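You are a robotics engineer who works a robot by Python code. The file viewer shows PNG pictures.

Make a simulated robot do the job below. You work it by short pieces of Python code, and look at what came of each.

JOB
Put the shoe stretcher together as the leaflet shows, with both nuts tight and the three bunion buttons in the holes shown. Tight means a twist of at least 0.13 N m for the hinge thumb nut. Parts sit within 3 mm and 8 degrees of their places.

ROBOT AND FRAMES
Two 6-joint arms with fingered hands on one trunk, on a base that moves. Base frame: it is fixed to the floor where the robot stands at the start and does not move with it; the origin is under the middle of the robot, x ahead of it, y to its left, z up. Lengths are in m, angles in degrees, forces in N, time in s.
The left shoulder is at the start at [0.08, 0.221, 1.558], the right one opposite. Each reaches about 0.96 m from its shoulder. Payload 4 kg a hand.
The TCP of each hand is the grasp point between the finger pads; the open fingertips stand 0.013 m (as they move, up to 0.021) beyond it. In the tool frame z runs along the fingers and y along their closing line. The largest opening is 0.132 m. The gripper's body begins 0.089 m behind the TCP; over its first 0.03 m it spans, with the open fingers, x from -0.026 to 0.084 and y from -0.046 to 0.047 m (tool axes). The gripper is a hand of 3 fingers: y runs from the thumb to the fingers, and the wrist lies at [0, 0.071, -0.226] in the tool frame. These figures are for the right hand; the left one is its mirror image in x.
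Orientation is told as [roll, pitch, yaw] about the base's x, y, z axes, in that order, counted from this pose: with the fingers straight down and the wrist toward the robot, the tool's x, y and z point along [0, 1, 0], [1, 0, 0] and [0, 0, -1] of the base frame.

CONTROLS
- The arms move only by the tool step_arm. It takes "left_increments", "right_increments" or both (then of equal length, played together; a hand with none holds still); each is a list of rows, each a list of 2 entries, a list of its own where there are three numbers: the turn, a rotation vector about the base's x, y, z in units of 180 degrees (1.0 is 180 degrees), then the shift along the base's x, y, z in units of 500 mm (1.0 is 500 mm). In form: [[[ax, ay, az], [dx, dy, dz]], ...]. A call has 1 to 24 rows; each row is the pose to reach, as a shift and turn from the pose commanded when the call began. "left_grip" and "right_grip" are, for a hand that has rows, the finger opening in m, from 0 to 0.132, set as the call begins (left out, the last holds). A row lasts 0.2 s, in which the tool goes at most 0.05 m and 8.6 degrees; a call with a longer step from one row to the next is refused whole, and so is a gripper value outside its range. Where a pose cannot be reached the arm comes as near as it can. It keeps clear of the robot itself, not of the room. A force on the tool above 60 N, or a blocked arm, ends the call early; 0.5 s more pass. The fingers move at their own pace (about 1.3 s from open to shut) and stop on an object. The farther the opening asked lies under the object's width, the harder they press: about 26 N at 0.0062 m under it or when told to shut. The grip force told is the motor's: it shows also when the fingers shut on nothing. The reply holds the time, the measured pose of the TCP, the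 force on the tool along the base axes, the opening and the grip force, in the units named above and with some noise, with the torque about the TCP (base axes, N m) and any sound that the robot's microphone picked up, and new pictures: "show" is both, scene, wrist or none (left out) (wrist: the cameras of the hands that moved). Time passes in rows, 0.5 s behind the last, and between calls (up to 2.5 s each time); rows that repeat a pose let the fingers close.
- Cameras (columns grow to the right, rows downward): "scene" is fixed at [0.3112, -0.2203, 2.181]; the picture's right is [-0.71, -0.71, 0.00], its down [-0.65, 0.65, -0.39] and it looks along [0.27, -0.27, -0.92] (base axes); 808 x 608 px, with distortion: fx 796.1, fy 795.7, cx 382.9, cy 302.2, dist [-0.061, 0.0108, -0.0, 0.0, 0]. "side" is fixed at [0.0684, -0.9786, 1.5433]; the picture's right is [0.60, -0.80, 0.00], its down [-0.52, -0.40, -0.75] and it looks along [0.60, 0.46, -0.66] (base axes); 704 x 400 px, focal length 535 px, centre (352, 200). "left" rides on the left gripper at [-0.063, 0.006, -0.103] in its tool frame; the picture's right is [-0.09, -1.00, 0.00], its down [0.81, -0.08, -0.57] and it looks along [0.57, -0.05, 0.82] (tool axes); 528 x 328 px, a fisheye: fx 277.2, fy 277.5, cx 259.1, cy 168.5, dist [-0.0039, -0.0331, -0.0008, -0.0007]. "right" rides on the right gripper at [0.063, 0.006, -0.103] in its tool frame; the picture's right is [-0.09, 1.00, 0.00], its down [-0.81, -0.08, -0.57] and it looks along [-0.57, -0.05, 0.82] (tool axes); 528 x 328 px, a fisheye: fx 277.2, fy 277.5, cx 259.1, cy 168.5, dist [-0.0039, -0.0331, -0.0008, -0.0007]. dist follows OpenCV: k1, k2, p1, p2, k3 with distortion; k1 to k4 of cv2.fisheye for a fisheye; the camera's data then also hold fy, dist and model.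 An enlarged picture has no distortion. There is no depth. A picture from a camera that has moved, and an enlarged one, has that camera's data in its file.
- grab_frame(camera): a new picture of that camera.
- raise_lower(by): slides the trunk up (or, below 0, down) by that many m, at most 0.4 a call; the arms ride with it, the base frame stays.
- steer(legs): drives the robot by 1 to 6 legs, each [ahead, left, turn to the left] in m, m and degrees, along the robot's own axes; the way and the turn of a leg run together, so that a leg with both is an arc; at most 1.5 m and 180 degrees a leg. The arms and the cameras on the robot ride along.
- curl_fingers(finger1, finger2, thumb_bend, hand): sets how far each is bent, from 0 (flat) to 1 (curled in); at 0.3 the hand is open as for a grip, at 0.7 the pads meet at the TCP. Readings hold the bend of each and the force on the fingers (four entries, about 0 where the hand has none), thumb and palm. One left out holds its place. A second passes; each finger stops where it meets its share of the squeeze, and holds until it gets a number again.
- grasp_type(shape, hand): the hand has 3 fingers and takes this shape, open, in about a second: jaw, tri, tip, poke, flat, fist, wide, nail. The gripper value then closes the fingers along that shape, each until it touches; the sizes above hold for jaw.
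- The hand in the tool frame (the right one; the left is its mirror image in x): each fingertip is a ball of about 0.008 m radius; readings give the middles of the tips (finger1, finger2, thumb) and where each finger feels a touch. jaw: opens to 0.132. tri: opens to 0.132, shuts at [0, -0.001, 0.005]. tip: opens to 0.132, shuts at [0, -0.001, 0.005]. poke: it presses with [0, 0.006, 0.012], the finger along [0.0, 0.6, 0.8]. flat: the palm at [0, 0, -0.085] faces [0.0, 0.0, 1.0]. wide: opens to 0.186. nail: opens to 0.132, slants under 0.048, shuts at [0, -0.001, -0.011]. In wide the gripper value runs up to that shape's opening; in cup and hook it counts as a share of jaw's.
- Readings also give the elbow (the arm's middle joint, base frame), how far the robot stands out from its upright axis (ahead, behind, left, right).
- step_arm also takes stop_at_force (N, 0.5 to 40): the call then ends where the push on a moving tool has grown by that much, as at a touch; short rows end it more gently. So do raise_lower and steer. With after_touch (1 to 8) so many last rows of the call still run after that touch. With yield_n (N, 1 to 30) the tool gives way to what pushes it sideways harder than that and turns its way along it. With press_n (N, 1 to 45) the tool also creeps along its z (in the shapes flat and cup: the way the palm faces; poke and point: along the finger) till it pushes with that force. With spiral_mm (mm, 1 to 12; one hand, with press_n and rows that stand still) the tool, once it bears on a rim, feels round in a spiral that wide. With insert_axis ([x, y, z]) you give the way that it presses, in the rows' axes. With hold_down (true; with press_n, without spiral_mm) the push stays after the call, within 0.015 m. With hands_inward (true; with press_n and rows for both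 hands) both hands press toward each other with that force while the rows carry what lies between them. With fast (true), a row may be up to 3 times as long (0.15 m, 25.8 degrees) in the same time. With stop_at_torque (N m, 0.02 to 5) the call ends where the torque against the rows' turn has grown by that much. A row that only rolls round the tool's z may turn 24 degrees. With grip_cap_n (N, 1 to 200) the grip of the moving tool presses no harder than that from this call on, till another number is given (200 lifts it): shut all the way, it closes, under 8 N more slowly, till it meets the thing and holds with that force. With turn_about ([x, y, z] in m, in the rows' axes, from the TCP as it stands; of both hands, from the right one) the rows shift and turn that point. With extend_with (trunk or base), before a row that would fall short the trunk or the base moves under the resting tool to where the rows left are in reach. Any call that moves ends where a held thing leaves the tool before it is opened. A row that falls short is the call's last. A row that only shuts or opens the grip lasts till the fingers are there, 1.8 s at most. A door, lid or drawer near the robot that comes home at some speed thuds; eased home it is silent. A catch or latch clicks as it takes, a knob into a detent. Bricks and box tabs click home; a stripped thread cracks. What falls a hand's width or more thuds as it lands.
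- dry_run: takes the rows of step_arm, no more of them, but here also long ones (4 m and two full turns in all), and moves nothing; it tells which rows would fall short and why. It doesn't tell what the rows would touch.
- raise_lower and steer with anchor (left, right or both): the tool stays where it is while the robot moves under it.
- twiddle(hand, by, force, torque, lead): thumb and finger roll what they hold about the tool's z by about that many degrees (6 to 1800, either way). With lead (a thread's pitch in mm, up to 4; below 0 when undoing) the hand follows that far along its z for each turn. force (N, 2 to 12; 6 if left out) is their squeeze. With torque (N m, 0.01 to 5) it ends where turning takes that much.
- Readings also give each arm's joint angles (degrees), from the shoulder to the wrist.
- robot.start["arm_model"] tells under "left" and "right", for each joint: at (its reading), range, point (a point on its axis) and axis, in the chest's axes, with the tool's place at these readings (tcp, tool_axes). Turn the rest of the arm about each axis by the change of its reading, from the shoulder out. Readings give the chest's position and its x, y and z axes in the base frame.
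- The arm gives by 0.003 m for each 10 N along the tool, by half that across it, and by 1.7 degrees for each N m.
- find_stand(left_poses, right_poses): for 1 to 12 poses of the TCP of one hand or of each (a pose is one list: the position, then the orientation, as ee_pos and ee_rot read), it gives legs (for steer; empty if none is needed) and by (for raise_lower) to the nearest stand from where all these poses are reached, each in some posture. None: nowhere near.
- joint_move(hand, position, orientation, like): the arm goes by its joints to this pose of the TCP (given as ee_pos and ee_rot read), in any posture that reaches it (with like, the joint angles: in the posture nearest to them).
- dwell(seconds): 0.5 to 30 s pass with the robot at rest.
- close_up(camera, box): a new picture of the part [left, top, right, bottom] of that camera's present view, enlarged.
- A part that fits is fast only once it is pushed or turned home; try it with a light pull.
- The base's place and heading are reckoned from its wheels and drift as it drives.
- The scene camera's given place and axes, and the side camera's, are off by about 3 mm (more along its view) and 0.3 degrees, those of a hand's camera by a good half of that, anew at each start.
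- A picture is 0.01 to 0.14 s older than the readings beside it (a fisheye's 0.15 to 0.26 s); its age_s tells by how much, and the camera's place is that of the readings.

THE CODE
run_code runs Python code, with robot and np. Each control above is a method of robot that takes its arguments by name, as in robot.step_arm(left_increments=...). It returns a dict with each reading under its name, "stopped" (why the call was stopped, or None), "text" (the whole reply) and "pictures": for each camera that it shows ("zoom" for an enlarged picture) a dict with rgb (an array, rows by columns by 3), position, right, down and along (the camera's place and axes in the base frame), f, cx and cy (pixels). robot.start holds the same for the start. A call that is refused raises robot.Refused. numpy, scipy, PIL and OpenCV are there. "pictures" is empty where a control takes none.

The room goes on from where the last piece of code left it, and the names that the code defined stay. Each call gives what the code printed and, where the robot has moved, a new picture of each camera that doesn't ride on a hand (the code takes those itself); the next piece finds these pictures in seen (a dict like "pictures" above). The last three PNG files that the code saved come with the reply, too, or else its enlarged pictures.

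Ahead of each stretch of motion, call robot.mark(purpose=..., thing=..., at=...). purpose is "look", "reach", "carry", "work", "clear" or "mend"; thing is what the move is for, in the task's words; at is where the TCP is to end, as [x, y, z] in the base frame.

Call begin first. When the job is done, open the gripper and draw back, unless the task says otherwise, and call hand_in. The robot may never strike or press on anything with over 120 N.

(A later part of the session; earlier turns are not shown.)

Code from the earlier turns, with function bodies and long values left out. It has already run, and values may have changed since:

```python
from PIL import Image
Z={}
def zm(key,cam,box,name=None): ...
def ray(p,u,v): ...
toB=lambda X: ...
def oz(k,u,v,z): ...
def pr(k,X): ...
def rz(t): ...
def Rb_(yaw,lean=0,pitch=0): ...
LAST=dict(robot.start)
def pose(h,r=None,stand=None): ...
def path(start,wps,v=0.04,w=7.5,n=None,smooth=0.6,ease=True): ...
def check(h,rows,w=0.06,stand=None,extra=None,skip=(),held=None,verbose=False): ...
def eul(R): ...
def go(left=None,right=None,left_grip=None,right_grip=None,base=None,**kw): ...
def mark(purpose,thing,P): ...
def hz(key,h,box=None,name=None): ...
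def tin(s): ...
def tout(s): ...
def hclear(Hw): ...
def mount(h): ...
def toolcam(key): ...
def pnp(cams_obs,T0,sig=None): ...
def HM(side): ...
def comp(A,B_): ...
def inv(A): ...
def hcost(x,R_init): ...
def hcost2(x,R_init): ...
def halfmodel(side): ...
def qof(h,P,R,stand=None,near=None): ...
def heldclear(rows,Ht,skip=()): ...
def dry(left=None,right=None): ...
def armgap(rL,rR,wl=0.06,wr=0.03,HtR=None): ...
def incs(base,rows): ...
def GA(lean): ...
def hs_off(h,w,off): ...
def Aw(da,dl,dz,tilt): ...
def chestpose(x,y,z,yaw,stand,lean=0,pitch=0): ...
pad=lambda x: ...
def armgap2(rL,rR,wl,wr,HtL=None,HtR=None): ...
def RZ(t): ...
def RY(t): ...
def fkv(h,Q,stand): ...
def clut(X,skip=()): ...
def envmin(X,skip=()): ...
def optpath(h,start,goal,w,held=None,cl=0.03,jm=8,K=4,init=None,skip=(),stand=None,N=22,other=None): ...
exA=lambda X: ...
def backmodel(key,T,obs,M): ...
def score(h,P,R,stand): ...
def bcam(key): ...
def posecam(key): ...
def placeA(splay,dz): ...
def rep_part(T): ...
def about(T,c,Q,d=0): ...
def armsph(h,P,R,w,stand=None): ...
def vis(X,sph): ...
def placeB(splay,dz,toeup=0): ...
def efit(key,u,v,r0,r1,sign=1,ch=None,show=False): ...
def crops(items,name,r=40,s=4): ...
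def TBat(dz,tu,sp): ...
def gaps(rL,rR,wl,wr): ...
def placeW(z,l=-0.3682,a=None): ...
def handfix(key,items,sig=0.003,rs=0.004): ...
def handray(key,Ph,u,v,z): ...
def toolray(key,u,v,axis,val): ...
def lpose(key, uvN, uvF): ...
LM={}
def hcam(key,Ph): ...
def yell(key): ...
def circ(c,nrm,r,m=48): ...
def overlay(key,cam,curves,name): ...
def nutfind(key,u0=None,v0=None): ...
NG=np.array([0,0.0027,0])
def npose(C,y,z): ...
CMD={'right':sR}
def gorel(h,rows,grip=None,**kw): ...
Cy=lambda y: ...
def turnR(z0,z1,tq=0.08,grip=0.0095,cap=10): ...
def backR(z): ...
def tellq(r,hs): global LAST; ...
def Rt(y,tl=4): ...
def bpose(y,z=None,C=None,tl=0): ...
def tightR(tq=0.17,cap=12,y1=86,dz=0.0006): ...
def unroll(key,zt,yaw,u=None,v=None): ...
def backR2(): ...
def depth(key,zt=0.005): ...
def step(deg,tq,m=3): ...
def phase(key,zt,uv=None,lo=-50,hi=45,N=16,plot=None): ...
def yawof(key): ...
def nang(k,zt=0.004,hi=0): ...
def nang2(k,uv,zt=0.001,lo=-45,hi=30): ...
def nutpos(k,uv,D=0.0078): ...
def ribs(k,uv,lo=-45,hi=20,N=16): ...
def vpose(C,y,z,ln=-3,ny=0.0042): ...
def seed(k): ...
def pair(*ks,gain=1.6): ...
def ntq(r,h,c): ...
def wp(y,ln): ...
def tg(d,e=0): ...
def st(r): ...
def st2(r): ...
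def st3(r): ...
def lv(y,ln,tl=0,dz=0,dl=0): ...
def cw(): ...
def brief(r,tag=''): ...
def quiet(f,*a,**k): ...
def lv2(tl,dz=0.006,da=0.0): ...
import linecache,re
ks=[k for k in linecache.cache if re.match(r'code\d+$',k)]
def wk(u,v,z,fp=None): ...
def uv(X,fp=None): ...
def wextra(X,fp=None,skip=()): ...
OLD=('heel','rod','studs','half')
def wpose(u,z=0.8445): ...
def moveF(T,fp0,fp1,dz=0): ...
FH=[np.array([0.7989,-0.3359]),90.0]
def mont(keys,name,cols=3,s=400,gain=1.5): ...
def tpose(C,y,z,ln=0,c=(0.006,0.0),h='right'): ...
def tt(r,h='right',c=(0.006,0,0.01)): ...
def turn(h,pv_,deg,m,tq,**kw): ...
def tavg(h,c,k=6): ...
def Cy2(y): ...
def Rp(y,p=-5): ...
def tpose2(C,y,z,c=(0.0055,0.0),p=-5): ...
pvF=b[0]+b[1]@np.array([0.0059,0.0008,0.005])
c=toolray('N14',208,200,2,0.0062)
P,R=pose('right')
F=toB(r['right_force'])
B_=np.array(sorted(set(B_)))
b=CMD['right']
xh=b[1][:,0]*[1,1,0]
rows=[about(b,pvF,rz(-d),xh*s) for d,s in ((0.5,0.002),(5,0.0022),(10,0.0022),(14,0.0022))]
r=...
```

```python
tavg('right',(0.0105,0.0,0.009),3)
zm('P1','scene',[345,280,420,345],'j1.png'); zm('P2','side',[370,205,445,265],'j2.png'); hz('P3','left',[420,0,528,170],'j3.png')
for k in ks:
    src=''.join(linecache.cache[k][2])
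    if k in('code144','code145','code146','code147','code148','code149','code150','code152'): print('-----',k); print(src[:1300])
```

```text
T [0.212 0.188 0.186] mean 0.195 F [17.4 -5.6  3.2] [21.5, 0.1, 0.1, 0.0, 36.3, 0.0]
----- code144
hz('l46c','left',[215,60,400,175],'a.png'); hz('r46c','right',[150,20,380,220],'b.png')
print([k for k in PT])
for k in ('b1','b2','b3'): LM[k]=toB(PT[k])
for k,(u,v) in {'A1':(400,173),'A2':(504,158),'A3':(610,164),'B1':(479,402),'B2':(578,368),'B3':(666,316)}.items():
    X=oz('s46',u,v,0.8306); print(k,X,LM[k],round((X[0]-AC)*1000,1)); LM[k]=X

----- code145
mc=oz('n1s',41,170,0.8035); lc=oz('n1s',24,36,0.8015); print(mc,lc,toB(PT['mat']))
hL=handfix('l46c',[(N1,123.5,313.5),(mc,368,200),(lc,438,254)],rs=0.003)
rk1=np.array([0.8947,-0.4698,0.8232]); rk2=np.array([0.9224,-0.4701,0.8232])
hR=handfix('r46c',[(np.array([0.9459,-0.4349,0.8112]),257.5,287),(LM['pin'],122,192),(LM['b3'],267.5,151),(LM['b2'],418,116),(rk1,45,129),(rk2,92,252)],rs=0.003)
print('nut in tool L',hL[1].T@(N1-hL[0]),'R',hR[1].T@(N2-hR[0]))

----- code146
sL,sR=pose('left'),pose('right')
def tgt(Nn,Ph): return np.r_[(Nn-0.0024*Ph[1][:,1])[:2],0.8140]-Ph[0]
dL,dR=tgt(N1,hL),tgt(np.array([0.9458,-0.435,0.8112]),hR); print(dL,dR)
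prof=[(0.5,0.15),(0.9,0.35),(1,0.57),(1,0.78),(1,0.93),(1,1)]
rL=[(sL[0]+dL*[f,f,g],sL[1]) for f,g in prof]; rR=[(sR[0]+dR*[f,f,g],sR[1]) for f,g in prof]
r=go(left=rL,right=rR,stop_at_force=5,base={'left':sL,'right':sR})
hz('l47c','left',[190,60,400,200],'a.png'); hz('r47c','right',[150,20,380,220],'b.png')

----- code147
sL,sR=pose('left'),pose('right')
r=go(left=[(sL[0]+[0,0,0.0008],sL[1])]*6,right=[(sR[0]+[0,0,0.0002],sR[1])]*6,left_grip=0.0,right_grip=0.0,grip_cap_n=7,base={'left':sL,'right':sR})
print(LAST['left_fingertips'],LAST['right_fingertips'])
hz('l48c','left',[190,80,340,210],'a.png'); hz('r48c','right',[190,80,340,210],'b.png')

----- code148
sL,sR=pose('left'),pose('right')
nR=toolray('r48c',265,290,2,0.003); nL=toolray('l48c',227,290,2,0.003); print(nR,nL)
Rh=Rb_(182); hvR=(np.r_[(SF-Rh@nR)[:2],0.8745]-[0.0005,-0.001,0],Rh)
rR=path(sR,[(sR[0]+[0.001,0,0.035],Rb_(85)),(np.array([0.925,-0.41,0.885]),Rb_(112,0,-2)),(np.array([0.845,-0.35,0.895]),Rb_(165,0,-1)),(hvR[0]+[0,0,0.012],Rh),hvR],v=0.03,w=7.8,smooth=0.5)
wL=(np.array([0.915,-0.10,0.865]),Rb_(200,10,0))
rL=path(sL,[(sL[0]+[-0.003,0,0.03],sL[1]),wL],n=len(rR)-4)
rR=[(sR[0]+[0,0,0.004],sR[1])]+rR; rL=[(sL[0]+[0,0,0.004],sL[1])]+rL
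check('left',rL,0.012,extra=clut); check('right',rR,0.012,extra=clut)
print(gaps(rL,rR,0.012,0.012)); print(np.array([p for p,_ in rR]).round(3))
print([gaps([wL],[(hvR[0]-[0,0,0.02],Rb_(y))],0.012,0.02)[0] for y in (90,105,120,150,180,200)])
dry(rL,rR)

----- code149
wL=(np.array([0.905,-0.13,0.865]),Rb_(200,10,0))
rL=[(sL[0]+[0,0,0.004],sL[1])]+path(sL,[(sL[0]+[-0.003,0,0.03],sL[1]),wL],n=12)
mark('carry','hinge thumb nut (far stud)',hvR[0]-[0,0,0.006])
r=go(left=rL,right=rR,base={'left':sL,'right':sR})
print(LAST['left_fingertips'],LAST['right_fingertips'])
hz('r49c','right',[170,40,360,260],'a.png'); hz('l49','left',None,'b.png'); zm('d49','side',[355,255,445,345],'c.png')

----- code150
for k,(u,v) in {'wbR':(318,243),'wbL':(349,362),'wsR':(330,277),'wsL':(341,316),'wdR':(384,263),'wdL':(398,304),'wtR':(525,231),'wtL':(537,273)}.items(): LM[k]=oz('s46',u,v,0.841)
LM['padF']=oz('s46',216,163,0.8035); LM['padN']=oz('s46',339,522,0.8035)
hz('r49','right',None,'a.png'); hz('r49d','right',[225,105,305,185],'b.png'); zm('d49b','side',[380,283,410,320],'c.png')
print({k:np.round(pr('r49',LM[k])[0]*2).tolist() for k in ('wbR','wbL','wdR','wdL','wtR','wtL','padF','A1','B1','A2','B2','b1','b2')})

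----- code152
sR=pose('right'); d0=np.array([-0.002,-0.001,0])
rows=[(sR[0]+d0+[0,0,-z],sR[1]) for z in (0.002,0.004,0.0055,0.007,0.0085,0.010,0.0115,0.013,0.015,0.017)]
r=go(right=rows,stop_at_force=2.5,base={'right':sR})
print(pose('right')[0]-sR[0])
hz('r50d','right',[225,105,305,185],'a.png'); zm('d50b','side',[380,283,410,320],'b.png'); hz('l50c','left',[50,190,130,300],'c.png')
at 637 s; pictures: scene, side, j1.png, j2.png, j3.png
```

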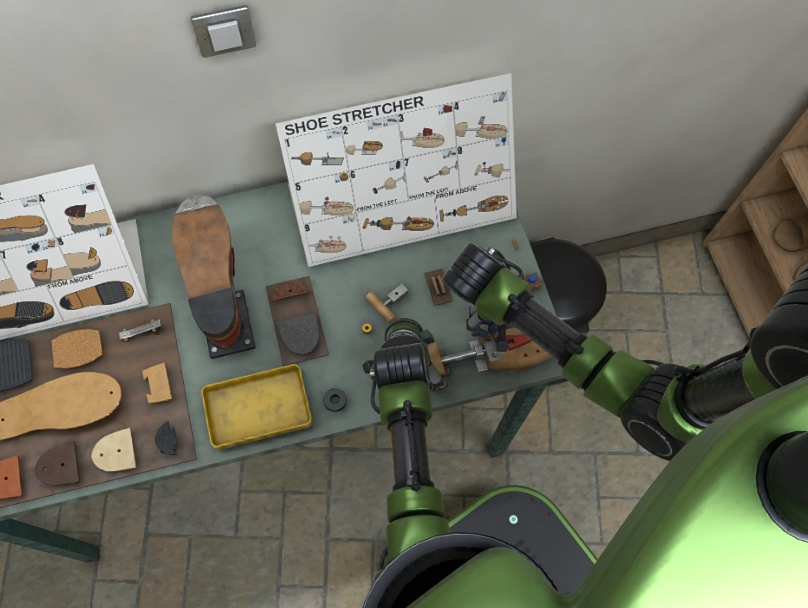

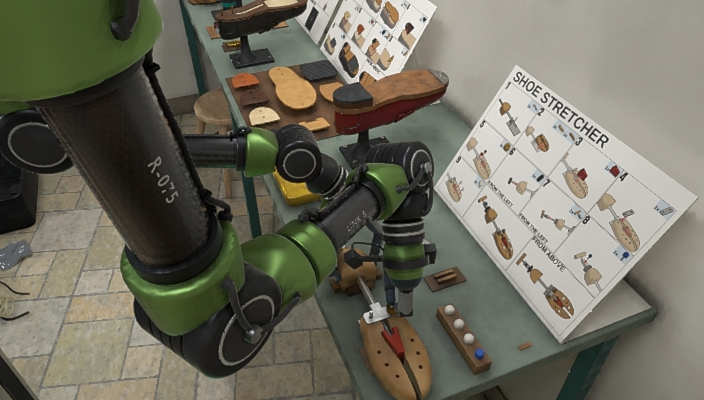

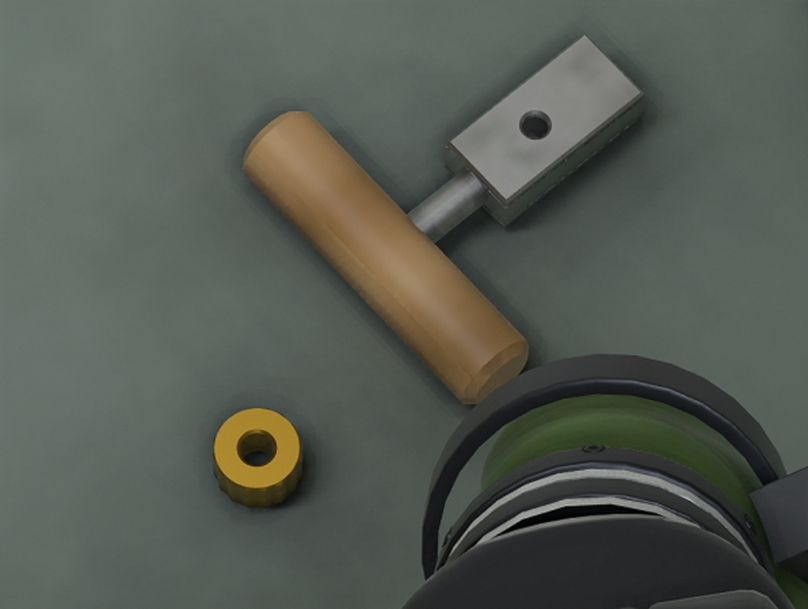

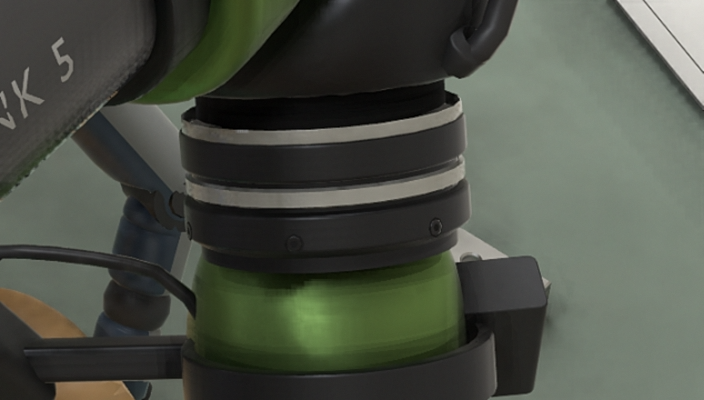

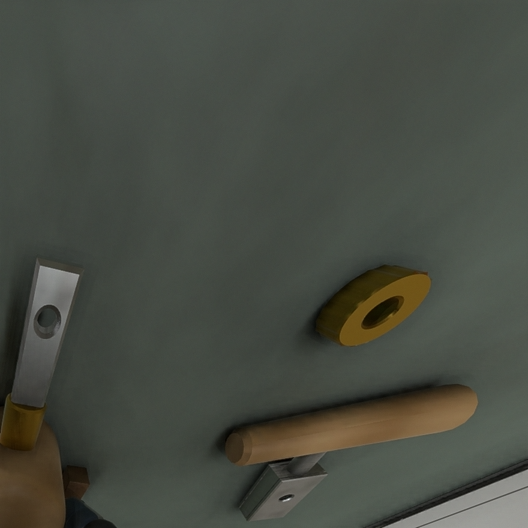

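```python
N2=oz('P1',257,448,0.8112); print('nut',N2)
for nm,p,z in (('bar end near',(500,370),0.808),('bar end far',(272,138),0.808),('hole',(535,125),0.814),('m1',(585,37),0.814),('m2',(642,95),0.814),('b1',(451,141),0.814),('b2',(506,201),0.814)): print(nm,oz('P1',*p,z))
SN=oz('O2',431,290,0.8557); SF=oz('O2',399,183,0.8557); print(SN,SF)
check('left',[npose(SN[:3],y,0.857) for y in range(300,200,-10)],0.02,skip=OLD,verbose=True)
print(NG)
```

```text
nut [ 0.8993 -0.133   0.8112]
bar end near [ 0.9044 -0.184   0.808 ]
bar end far [ 0.9646 -0.1525  0.808 ]
hole [ 0.9514 -0.2037  0.814 ]
m1 [ 0.9675 -0.2185  0.814 ]
m2 [ 0.9523 -0.2262  0.814 ]
b1 [ 0.9523 -0.1865  0.814 ]
b2 [ 0.9369 -0.1938  0.814 ]
[ 0.7795 -0.3369  0.8557] [ 0.8155 -0.338   0.8557]
0 [ 0.7782 -0.3346  0.857 ] [ -55.   35.   34.  -17. -106.  -25.] 9 (0.0445, 'table', 16) [ 0.56 -0.22  1.24]
1 [ 0.7786 -0.3344  0.857 ] [ -56.   33.   38.  -22. -105.  -34.] 10 (0.0445, 'table', 16) [ 0.55 -0.22  1.23]
2 [ 0.7791 -0.3343  0.857 ] [ -57.   31.   42.  -27. -103.  -43.] 12 (0.0445, 'table', 16) [ 0.54 -0.22  1.22]
3 [ 0.7795 -0.3342  0.857 ] [ -58.   29.   46.  -31. -100.  -51.] 15 (0.0445, 'table', 16) [ 0.52 -0.21  1.21]
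4 [ 0.78   -0.3343  0.857 ] [-59.  26.  50. -35. -96. -60.] 19 (0.0445, 'table', 16) [ 0.51 -0.21  1.2 ]
5 [ 0.7804 -0.3344  0.857 ] [-59.  24.  54. -38. -92. -68.] 23 (0.0445, 'table', 16) [ 0.5  -0.2   1.19]
6 [ 0.7809 -0.3346  0.857 ] [-59.  21.  57. -40. -87. -76.] 28 (0.0445, 'table', 16) [ 0.49 -0.19  1.19]
7 [ 0.7813 -0.3348  0.857 ] [-60.  19.  61. -41. -82. -85.] 33 (0.0445, 'table', 16) [ 0.48 -0.18  1.18]
8 [ 0.7816 -0.3352  0.857 ] [-59.  17.  64. -41. -76. -93.] 39 (0.0445, 'table', 16) [ 0.47 -0.17  1.17]
9 [ 0.7819 -0.3356  0.857 ] [ -59.   15.   67.  -39.  -70. -102.] 45 (0.0445, 'table', 16) [ 0.46 -0.17  1.17]
left 10 rows; margin 9, min elbow 34, max dq 9, clearance (0.0445, 'table', 16, 0) end q [ -59.   15.   67.  -39.  -70. -102.]
[0.     0.0027 0.    ]
at 637 s; pictures: none, as the robot has not moved
```

```python
b=CMD['right']; xh=b[1][:,0]*[1,1,0]
mark('clear','hinge thumb nut (far stud)',b[0]+[0,0,0.03])
r=gorel('right',[(b[0]-xh*0.003,b[1]),(b[0]-xh*0.0045+[0,0,0.001],b[1]),(b[0]-xh*0.0045+[0,0,0.002],b[1])],0.028); tt(r)
hz('P4','right',[225,95,305,175],None); pair('N15','P4')
CMD['right']=pose('right'); CMD['left']=pose('left'); sL,sR=CMD['left'],CMD['right']
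WR=(np.array([0.865,-0.555,0.925]),Rb_(125,-8,3))
rowsR=path(sR,[(sR[0]+[0,-0.003,0.035],Rb_(80,-5,-1)),(np.array([0.845,-0.42,0.92]),Rb_(100,-8,0)),WR],v=0.04)
Rn=Rb_(212); hovN=(np.r_[(N2-Rn@NG)[:2],0.845],Rn)
rowsL=[sL]+path(sL,[(sL[0]+[0.001,0.012,0.045],Rb_(186,17)),(np.array([0.86,-0.155,0.885]),Rb_(203,7)),hovN],v=0.03)
check('right',rowsR,0.028,extra=wextra,skip=OLD); check('left',rowsL[3:],0.085,extra=wextra,skip=OLD); print(gaps(rowsL,rowsR,0.085,0.028))
print([gaps([npose(SN,y,0.857)],[WR],0.02,0.028)[0] for y in (295,270,240,210)])
print(dry(left=rowsL,right=rowsR+[rowsR[-1]]*(len(rowsL)-len(rowsR))) if len(rowsL)>=len(rowsR) else (len(rowsL),len(rowsR)))
```

```text
right t=638.1 [ 0.8217 -0.34    0.858 ] yaw 74.0 lean -4.4 pitch -1.3 F [-0.5 -0.3  0.5] M [-0.03 -0.02  0.  ] w 0.0277 g 0.1 ff [0.0, 0.0, 0.0, 0.0, 0.0, 0.0] q [-11.6, 0.6, 0.0, 86.1, -24.5, -112.6, -45.8]
  > right joints allow a turn about the tool's z of: [0.0, -120.0]
  > stops so far: 1, the hardest at 66 N
  tips [[12.0, 23.3, 5.0], [-12.0, 21.8, 4.5], [-0.3, -24.5, 3.9]] touch [] bend [0.61, 0.61, 0.62] T -0.003
right 9 rows; margin 2, min elbow 89, max dq 12, clearance (0.0094, 'w_nutF', 16, 0) end q [  27.   -8.  106.  -23.  -76. -130.]
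left 6 rows; margin 20, min elbow 55, max dq 8, clearance (0.0059, 'w_heel', 16, 3) end q [ -31.   22.   55.  -34.  -50. -121.]
[0.061 0.076 0.108 0.135 0.16  0.191 0.225 0.252 0.264]
[np.float64(0.05), np.float64(0.051), np.float64(0.057), np.float64(0.077)]
every row is in reach
True
at 638 s; pictures: scene, side, a.png
```

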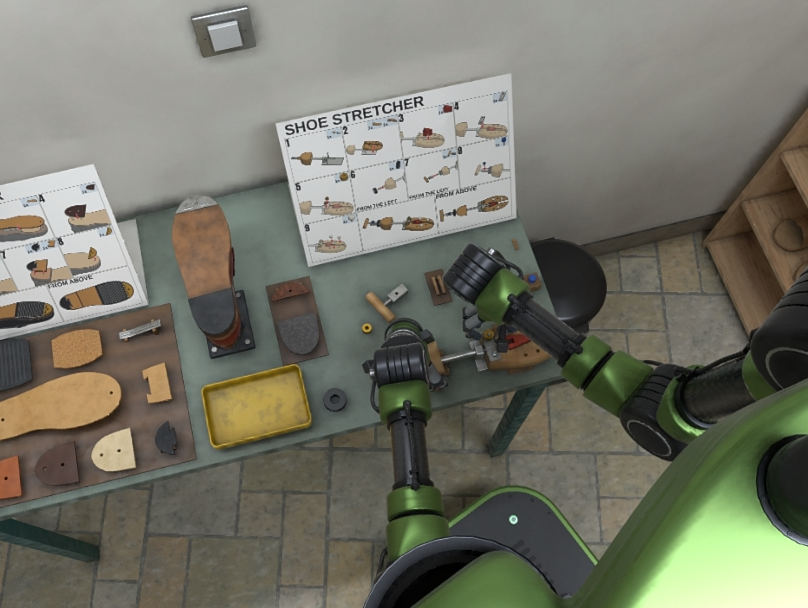

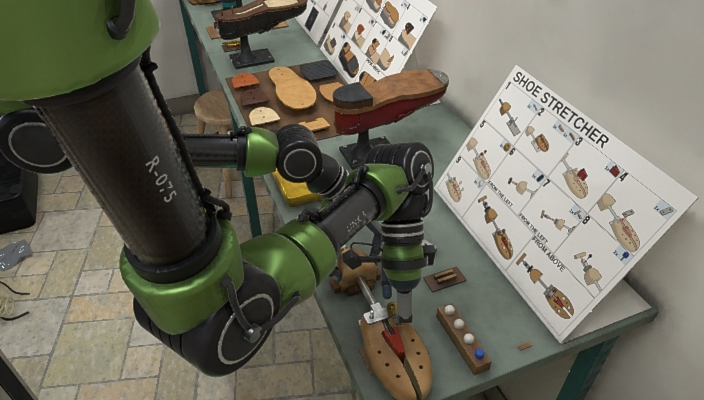

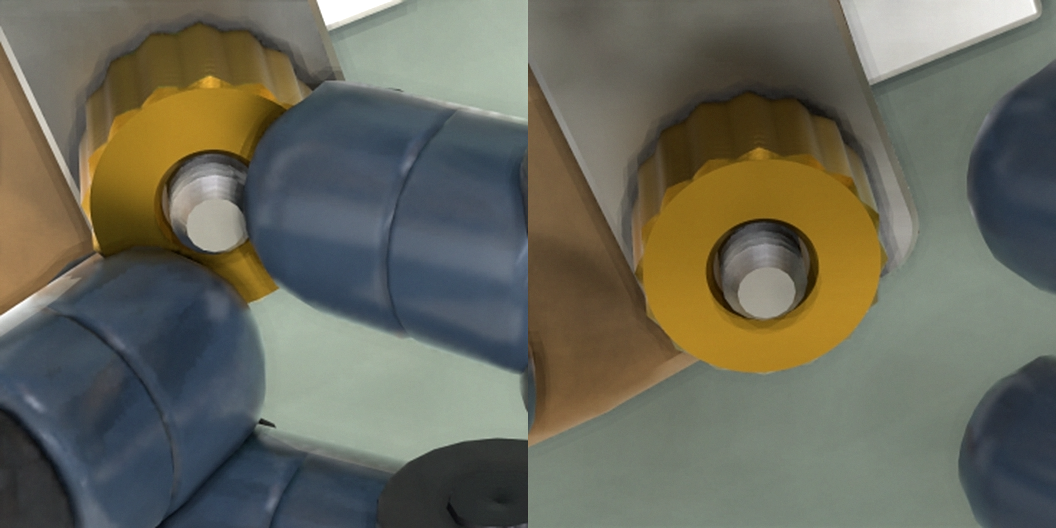

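```python
WR=(np.array([0.865,-0.575,0.925]),Rb_(125,-10,3))
rowsR=path(sR,[(sR[0]+[0,-0.003,0.035],Rb_(80,-5,-1)),(np.array([0.845,-0.42,0.92]),Rb_(100,-8,0)),WR],v=0.04)
rowsL=[sL]+path(sL,[(sL[0]+[0.001,0.014,0.052],Rb_(186,17)),(np.array([0.86,-0.150,0.895]),Rb_(203,7)),(hovN[0]+[-0.003,0,0.012],Rn),hovN],v=0.028)
check('left',rowsL[3:],0.082,extra=wextra,skip=OLD); print(len(rowsL),len(rowsR))
rowsR=rowsR+[rowsR[-1]]*(len(rowsL)-len(rowsR))
if dry(left=rowsL,right=rowsR):
    mark('reach','hinge thumb nut (second)',np.r_[hovN[0][:2],0.8145])
    r=go(left=rowsL,right=rowsR,left_grip=0.082,base=dict(CMD)); CMD['left']=rowsL[-1]; CMD['right']=rowsR[-1]
    hz('P5','left',None,'j1.png'); hz('P6','left',[215,70,315,170],'j2.png'); zm('P7','scene',[420,305,570,400],'j3.png')
```

```text
left 7 rows; margin 17, min elbow 55, max dq 9, clearance (0.0159, 'w_heel', 16, 4) end q [ -31.   22.   55.  -34.  -50. -121.]
10 9
every row is in reach
left t=641.4 [ 0.9011 -0.1328  0.8461] yaw -147.9 lean 0.2 pitch -0.0 F [ 0.   0.7 -0.4] M [ 0.02 -0.02  0.  ] w 0.0806 g 0.0 ff [0.0, 0.1, 0.1, 0.0, 0.0, 0.0] q [-31.0, 20.3, 0.0, 57.2, -33.7, -50.7, -122.2]
right t=641.4 [ 0.8641 -0.5729  0.9257] yaw 125.8 lean -10.2 pitch 3.2 F [-0.3 -0.1  0.9] M [ 0.01 -0.    0.01] w 0.0276 g 0.1 ff [0.1, 0.0, 0.0, 0.0, 0.0, 0.1] q [31.7, -8.3, 0.0, 107.2, -18.7, -75.2, -134.2]
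  > left joints allow a turn about the tool's z of: [30.0, -60.0]
  > right joints allow a turn about the tool's z of: [60.0, -30.0]
  > stops so far: 1, the hardest at 66 N
at 641 s; pictures: scene, side, j1.png, j2.png, j3.png
```

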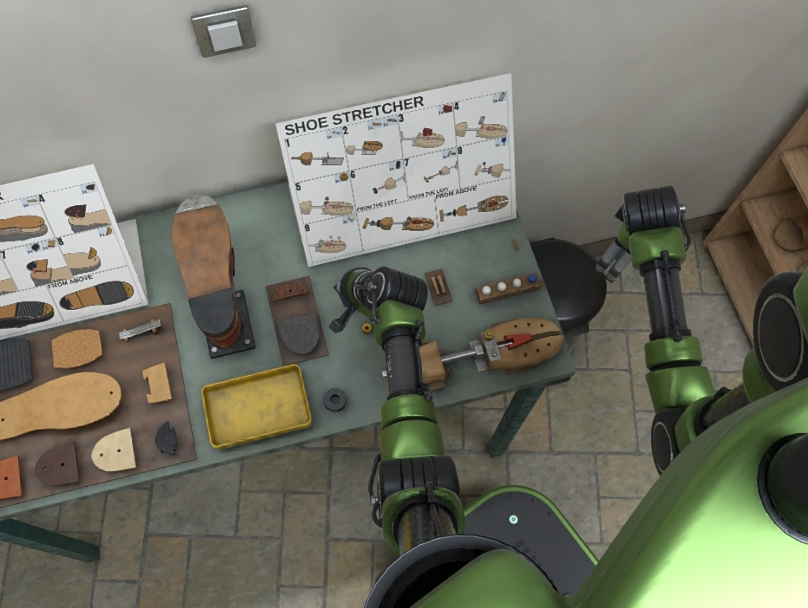

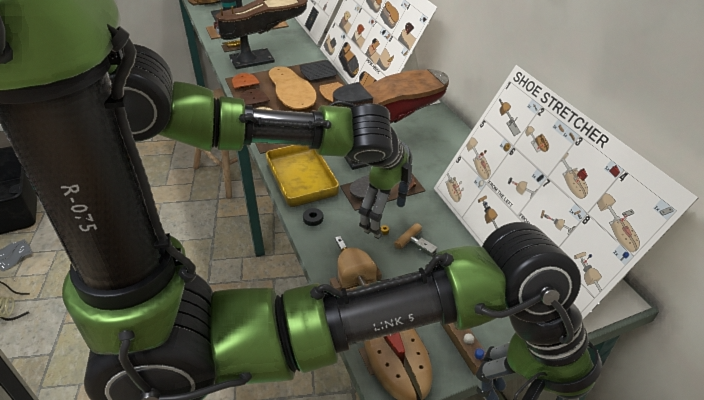

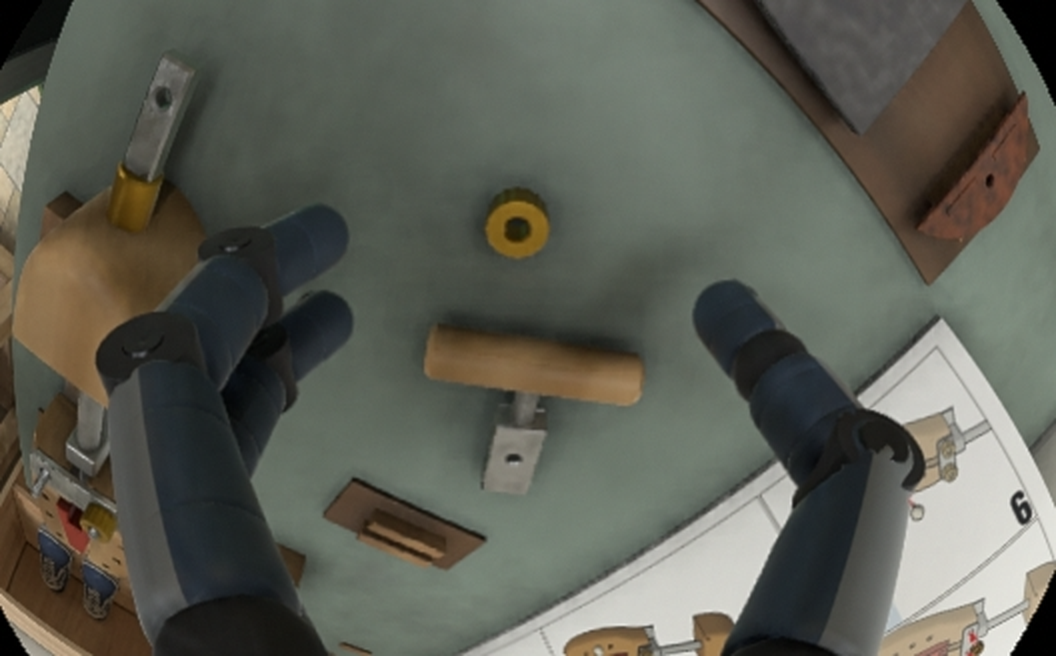

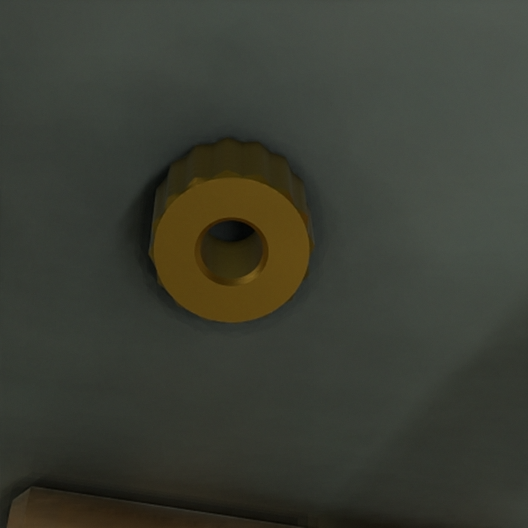

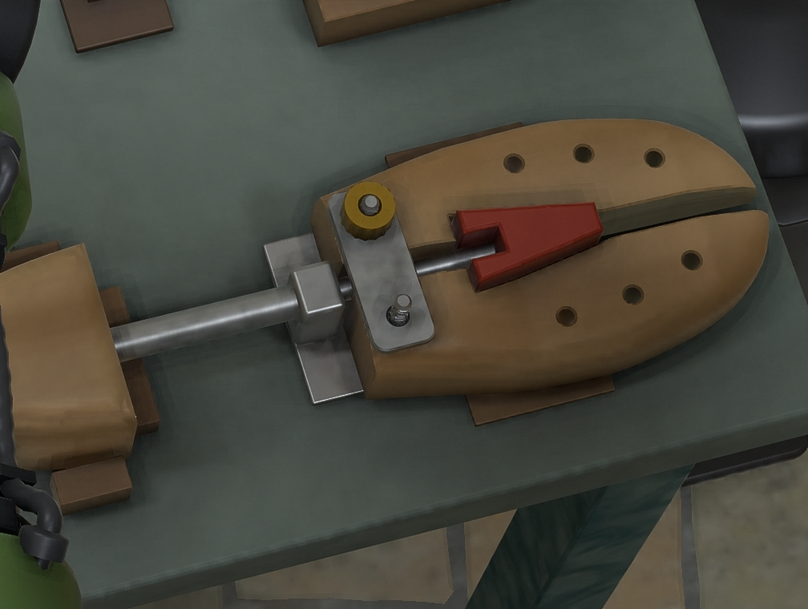

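```python
SF=oz('P7',370,202,0.8557); SN=oz('P7',403,301,0.8557); print(SF,SN)
d=(SF-SN)[:2]; FP=[(SF+SN)[:2]/2,90+np.degrees(np.arctan2(d[1],d[0]))]; print(FP)
bo=oz('P7',120,343,0.8257); print('rod at heel',bo); ax=bo[:2]-FP[0]; FP[1]=np.degrees(np.arctan2(ax[1],ax[0])); print(FP)
for k,p in {'A1':(514,163),'A2':(583,153),'A3':(654,158),'B1':(567,316),'B2':(633,294),'B3':(691,259)}.items(): X=oz('P7',*p,0.8306); print(k,X,(uv(X)*1000).round(1),(uv(LM[k],FH)*1000).round(1))
for k,p in {'wbR':(455,212),'wbL':(480,279),'wtR':(594,203),'wtL':(601,228)}.items(): X=oz('P7',*p,0.841); print(k,(uv(X)*1000).round(1))
e=efit('P6',231,251,25,45,sign=1,ch=[1,1,-2]); print(e); e2=efit('P6',231,250,62,90,sign=-1,ch=[1,1,-2]); print(e2)
P,R=pose('left'); c=toolray('P6',e[0],e[1],2,P[2]-0.8112); print(c*1000,P+R@c)
f=Z['P6']['f']; o,d_=ray(toolcam('P6'),e2[0],e2[1]); d_=d_/np.linalg.norm(d_); print('by size',(o+d_*0.0080*f/max(e[2:4])/(d_@toolcam('P6')['along']))*1000)
```

```text
[ 0.8166 -0.3377  0.8557] [ 0.7806 -0.3377  0.8557]
[array([ 0.7986, -0.3377]), np.float64(89.92619306604617)]
rod at heel [ 0.7995 -0.2482  0.8257]
[array([ 0.7986, -0.3377]), np.float64(89.39052244340853)]
A1 [ 0.8259 -0.3951  0.8306] [57.1 27.9] [57.3 27.5]
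A2 [ 0.8234 -0.419   0.8306] [81.  25.7] [81.3 25. ]
A3 [ 0.8156 -0.4417  0.8306] [103.9  18.1] [104.1  17.5]
B1 [ 0.7692 -0.3949  0.8306] [ 57.6 -28.8] [ 57.1 -29.1]
B2 [ 0.771  -0.4188  0.8306] [ 81.5 -26.8] [ 81.1 -27.1]
B3 [ 0.7778 -0.4418  0.8306] [104.3 -19.6] [104.2 -20.4]
wbR [29.8 12.5]
wbL [ 30.7 -12.3]
wtR [76.   4.2]
wtL [75.5 -4.9]
(231.1, 248.9, 58.4, 62.5, 0.18)
(229.5, 248.2, 146.3, 159.5, 0.65)
[-2.7163  1.809  34.9209] [ 0.8981 -0.1316  0.8112]
by size [ 9.5107  0.8586 62.641 ]
at 641 s; pictures: none, as the robot has not moved
```

```python
Nn=P+R@c; CMD['left']=pose('left'); sL=CMD['left']
d=np.r_[(Nn-R@np.array([0,0.0026,0]))[:2],0.8148]-sL[0]; print(d)
prof=[(0.5,0.12),(0.9,0.32),(1,0.55),(1,0.77),(1,0.93),(1,1)]
rows=[(sL[0]+d*[f,f,g],Rn) for f,g in prof]
r=gorel('left',rows,0.032,stop_at_force=5)
hz('Q1','left',[215,100,315,200],None)
if not r['stopped']:
    r=gorel('left',[CMD['left']]*6,0.0,grip_cap_n=7); tt(r,'left',(0,0.003,0.005))
hz('Q2','left',[215,100,315,200],None); pair('Q1','Q2')
```

```text
[-0.0008  0.0026 -0.0313]
left t=643.1 [ 0.8998 -0.1291  0.814 ] yaw -148.0 lean 0.2 pitch -0.0 F [-0.3  0.7  2.5] M [ 0.    0.01 -0.03] w 0.0321 g 0.0 ff [1.2, 0.4, 0.0, 0.0, 0.8, 0.0] q [-30.6, 22.9, 0.0, 47.5, -37.2, -44.7, -117.1]
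  > left joints allow a turn about the tool's z of: [30.0, -40.0]
  > stops so far: 1, the hardest at 66 N
left t=644.9 [ 0.8999 -0.1294  0.8138] yaw -147.9 lean 0.2 pitch -0.0 F [ 0.4 -0.3  1.5] M [-0.02 -0.    0.02] w 0.0107 g 7.1 ff [4.6, 3.3, 0.0, 0.0, 5.9, 0.0] q [-30.6, 22.9, 0.0, 47.4, -37.3, -44.6, -117.0]
  > left joints allow a turn about the tool's z of: [30.0, -40.0]
  > stops so far: 1, the hardest at 66 N
  tips [[-11.9, 10.6, 4.6], [11.3, 11.0, 4.9], [-0.2, -13.9, 3.1]] touch [[-9.6, 8.3, 8.2], [8.7, 5.3, 4.8], [-0.2, -7.0, 3.4]] bend [0.68, 0.68, 0.66] T 0.018
at 645 s; pictures: scene, side, a.png
```

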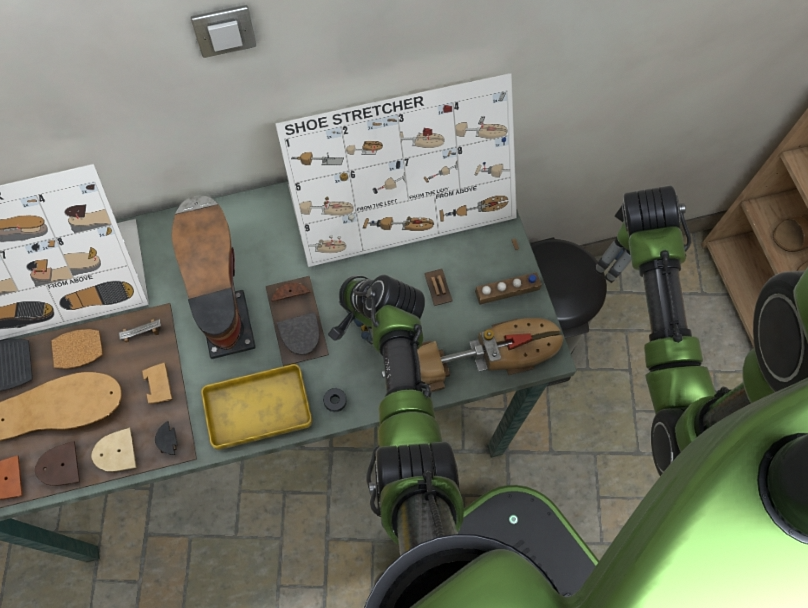

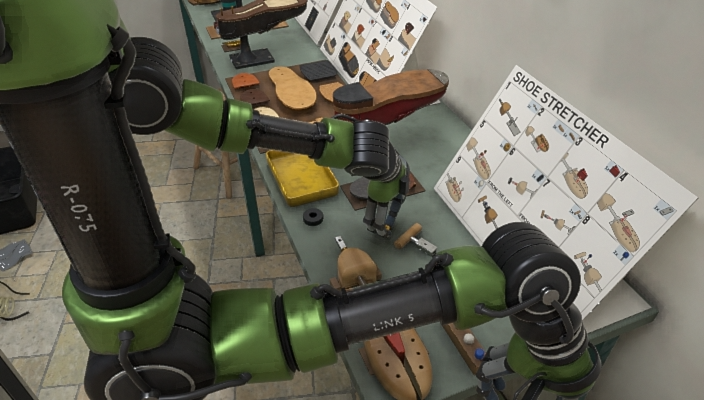

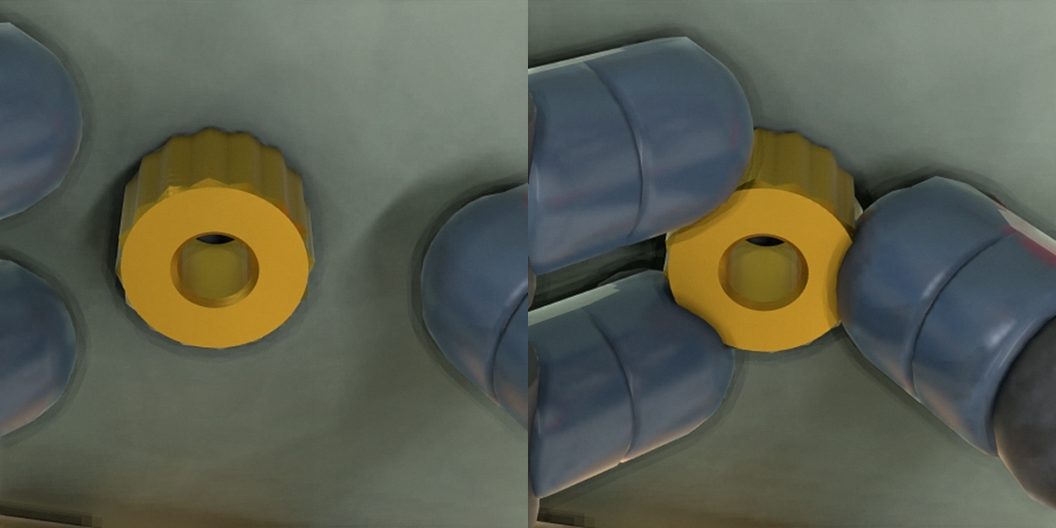

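```python
e=efit('Q2',235,270,36,55,sign=1,ch=[1,1,-2]); print(e); nL=toolray('Q2',e[0],e[1],2,0.0028); print(nL*1000)
sL=CMD['left']; Rs=Rb_(292); hv=(np.r_[(SN-Rs@nL)[:2],0.8755],Rs)
rows=[(sL[0]+[0,0,0.005],sL[1])]+path((sL[0]+[0,0,0.005],sL[1]),[(sL[0]+[-0.003,-0.008,0.045],Rb_(218)),(np.array([0.86,-0.24,0.895]),Rb_(250)),(hv[0]+[0.008,0.012,0.018],Rb_(286)),hv],v=0.035,w=7.8,smooth=0.5)
check('left',rows[1:],0.012,extra=wextra,skip=OLD); print(gaps(rows,[pose('right')],0.012,0.028))
if dry(left=rows):
    mark('carry','hinge thumb nut (near stud)',hv[0]-[0,0,0.016])
    r=gorel('left',rows); tt(r,'left',(0,0.003,0.005))
    hz('Q3','left',[215,100,315,200],'j1.png'); hz('Q4','left',None,'j2.png'); zm('Q5','side',[355,285,400,335],'j3.png')
```

```text
(235.7, 272.9, 75.4, 89.1, 0.28)
[0.4094 1.1278 2.8   ]
left 13 rows; margin 6, min elbow 42, max dq 8, clearance (0.0103, 'w_studN', 28, 12) end q [ -56.   33.   42.  -22. -109.  -34.]
[0.264 0.262 0.255 0.24  0.211 0.183 0.156 0.135 0.117 0.1   0.085 0.072 0.065 0.064]
every row is in reach
left t=648.3 [ 0.7827 -0.3346  0.8741] yaw -68.1 lean -0.2 pitch 0.2 F [-0.1  0.  -0.1] M [ 0.01 -0.02  0.02] w 0.0109 g 7.3 ff [3.5, 3.3, 0.1, 0.1, 5.9, 0.0] q [-56.1, 31.9, 0.0, 43.4, -21.8, -109.3, -33.9]
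  > left joints allow a turn about the tool's z of: [130.0, -210.0]
  > stops so far: 1, the hardest at 66 N
  tips [[-12.0, 11.1, 4.0], [11.3, 11.0, 4.9], [-0.2, -13.9, 3.1]] touch [[-7.3, 7.3, 3.6], [8.1, 6.7, 4.8], [-0.1, -7.1, 4.4]] bend [0.69, 0.68, 0.66] T 0.020
at 648 s; pictures: scene, side, j1.png, j2.png, j3.png
```

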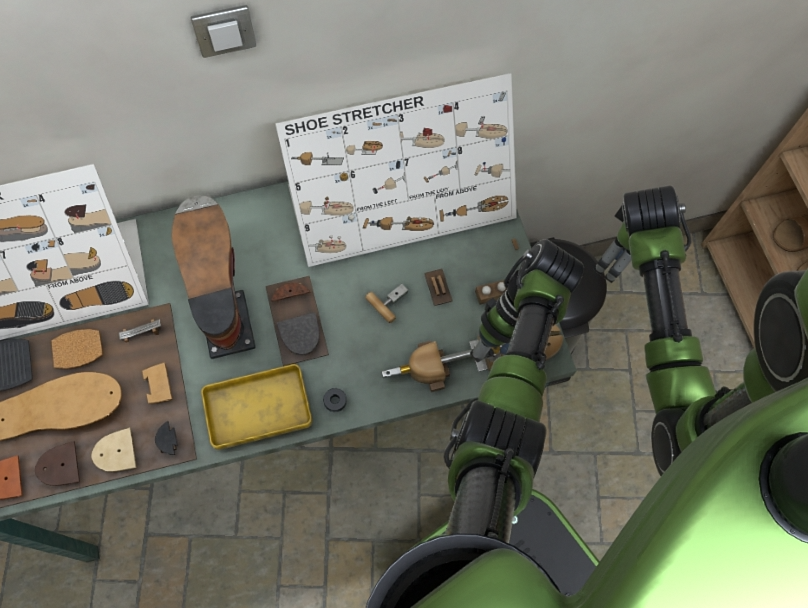

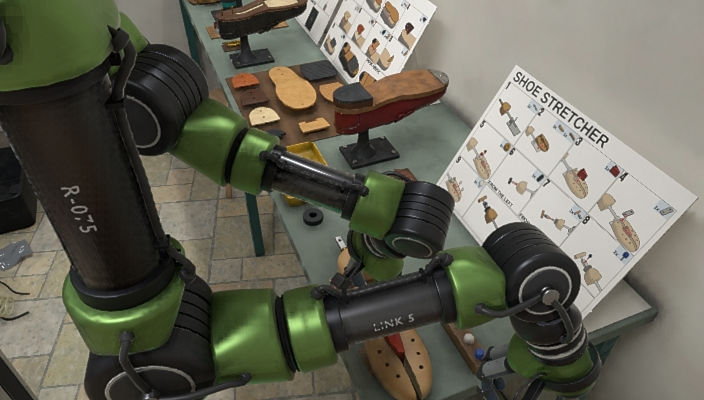

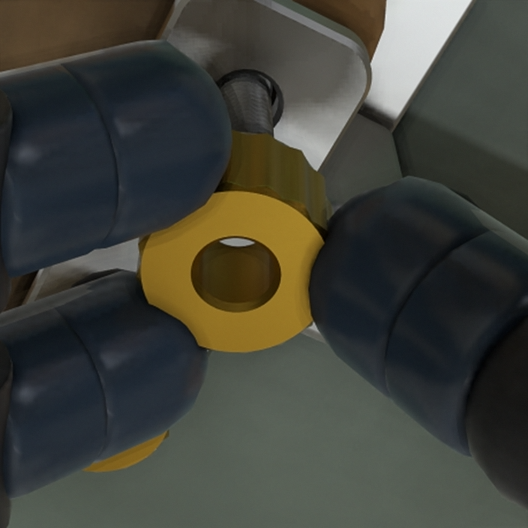

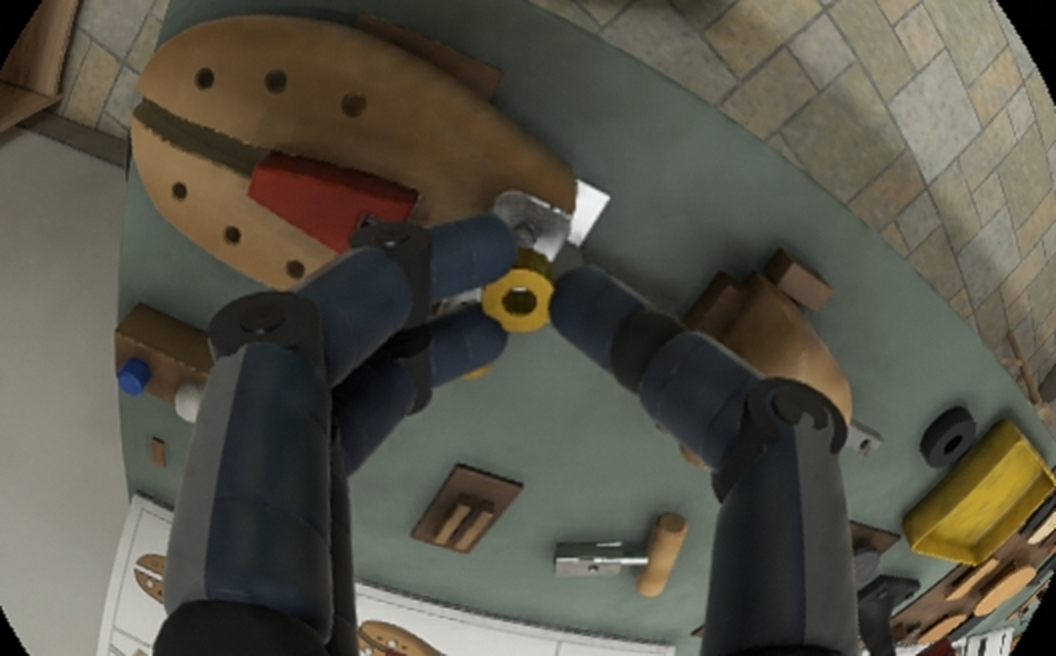

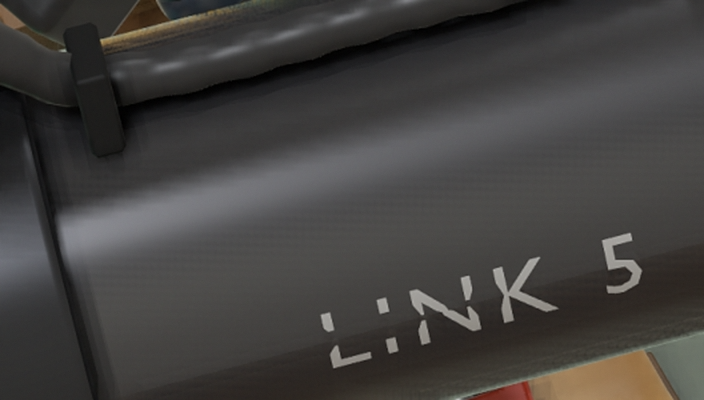

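```python
P,R=pose('left')
hz('Q6','left',[240,100,285,145],'j1.png')
for dz in (-0.001,0,0.001): print('hole',(toolray('Q3',251,99,2,P[2]-0.8422+dz)*1000).round(1),'stud base',(toolray('Q3',246,99,2,P[2]-0.8422+dz)*1000).round(1))
HL={k:oz('P7',*p,0.8306) for k,p in {'A1':(514,163),'A2':(583,153),'A3':(654,158),'B1':(567,316),'B2':(633,294),'B3':(691,259)}.items()}
it=[(HL['B1'],354,103),(HL['B2'],276,81),(HL['B3'],205,78),(HL['A1'],295,268),(HL['A2'],233,235),(HL['A3'],180,190),(LM['pin'],131,377),(np.array([0.9514,-0.2037,0.814]),594,567)]
Ph,Rh_=handfix('Q4',[(X,(u-0.5)/2,(v-0.5)/2) for X,u,v in it]); print('stud tip in tool',(Rh_.T@(SN-Ph)*1000).round(1))
e=efit('Q3',235,272,36,55,sign=1,ch=[1,1,-2]); print('nut',toolray('Q3',e[0],e[1],2,0.0028)*1000)
```

```text
hole [-3.2 -0.2 30.9] stud base [-3.1  0.3 30.9]
hole [-2.7 -0.2 31.9] stud base [-2.7  0.3 31.9]
hole [-2.3 -0.3 32.9] stud base [-2.2  0.2 32.9]
pnp rms 0.30 mm, sd [0.1 0.2 0.3] [0.1 0.1 0.1]
left hand at [ 0.7808 -0.3367  0.8747] yaw -68.1 lean 0.3 pitch -1.1 reading [ 0.7827 -0.3346  0.8741] yaw -68.1 lean -0.2 pitch 0.2 diff [-1.9 -2.   0.6]
stud tip in tool [-0.9  0.6 19. ]
nut [0.512  1.1355 2.8   ]
at 648 s; pictures: j1.png
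```

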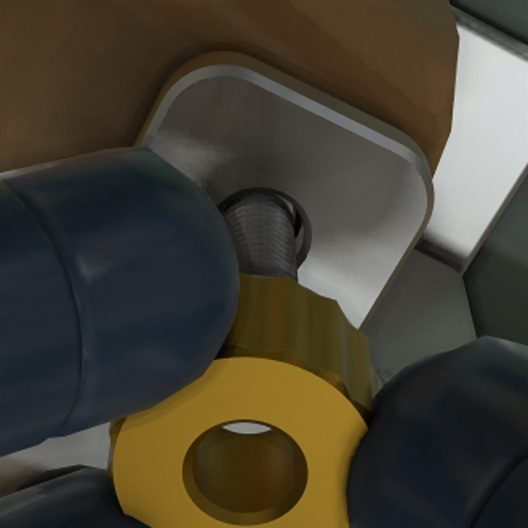

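```python
print(toolray('Q6',258,231,2,0.0325)*1000)
b=CMD['left']; d0=b[1]@np.array([-0.0022,-0.0008,0]); d0[2]=0
rows=[(b[0]+d0+[0,0,-z],b[1]) for z in (0.0015,0.003,0.0045,0.006,0.0075,0.009,0.011,0.013,0.0145,0.016,0.017)]
r=gorel('left',rows,stop_at_force=2.5); tt(r,'left',(0,0.003,0.005))
hz('Q7','left',[225,110,305,190],'j1.png')
```

```text
[-2.2173  0.3024 32.5   ]
left t=650.5 [ 0.779  -0.3368  0.8648] yaw -68.1 lean -0.2 pitch 0.2 F [0.8 0.7 0.3] M [-0.02 -0.01 -0.01] w 0.0061 g 5.9 ff [0.7, 2.1, 0.0, 0.1, 2.2, 0.1] q [-56.4, 32.4, 0.0, 41.1, -21.4, -107.7, -32.9]
STOPPED: stopped in row 8 (left hand): the force on the tool changed by as much as was asked; the commanded pose now lies on the row's line, as far along as the tool got
  > left joints allow a turn about the tool's z of: [130.0, -210.0]
  > stops so far: 1, the hardest at 66 N
  > stopped in row 8 (left hand): the force on the tool changed by as much as was asked; the commanded pose now lies on the row's line, as far along as the tool got
  tips [[-12.0, 6.0, 3.9], [11.8, 7.8, 5.0], [0.0, -9.2, 1.4]] touch [[-7.9, 4.1, 7.8], [6.4, 6.9, 9.7], [0.4, -4.6, 3.6]] bend [0.71, 0.7, 0.68] T -0.013
at 650 s; pictures: scene, side, j1.png
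```

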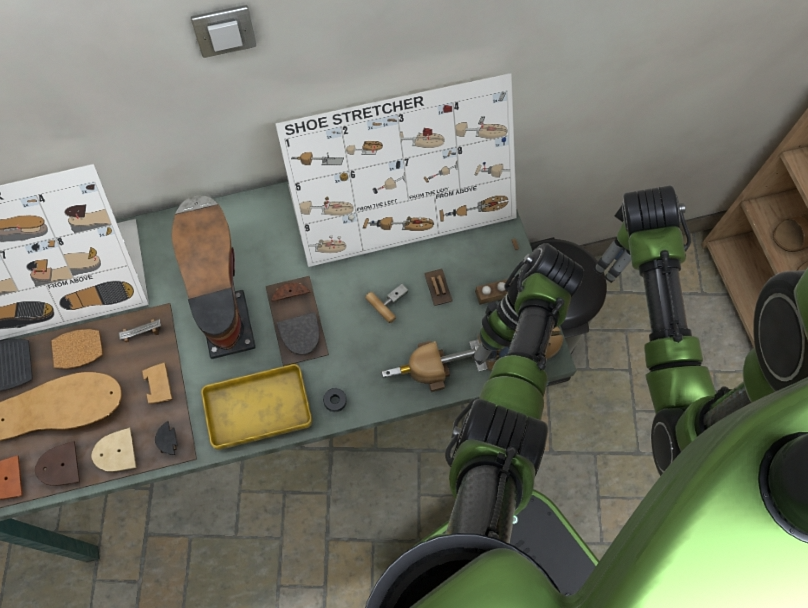

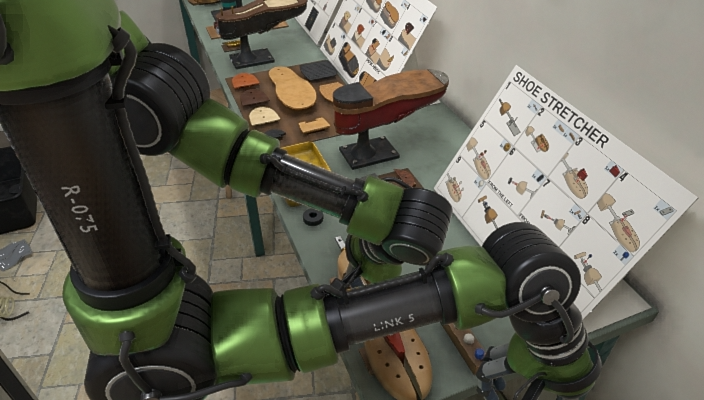

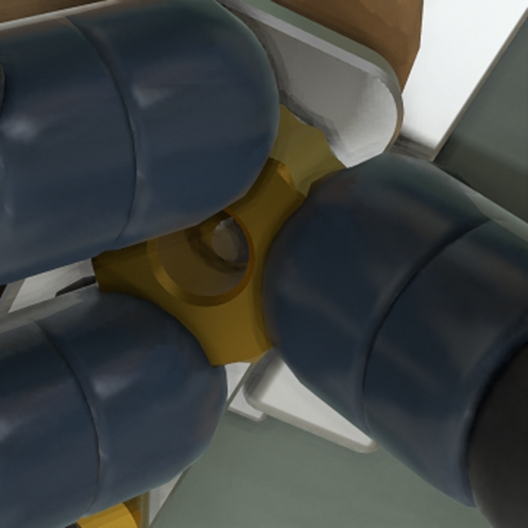

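```python
hz('Q8','right',None,'j2.png'); z=hz('Q9','left',[230,115,290,175],None); Image.fromarray(np.clip(z['rgb']*2.2,0,255).astype(np.uint8)).save('j1.png')
print(pr('Q8',SN))
r=robot.grab_frame(camera='left'); print({k:v for k,v in r.items() if k.startswith('left')})
```

```text
[[467.1267 133.7484]]
{}
at 650 s; pictures: j2.png, j1.png
```

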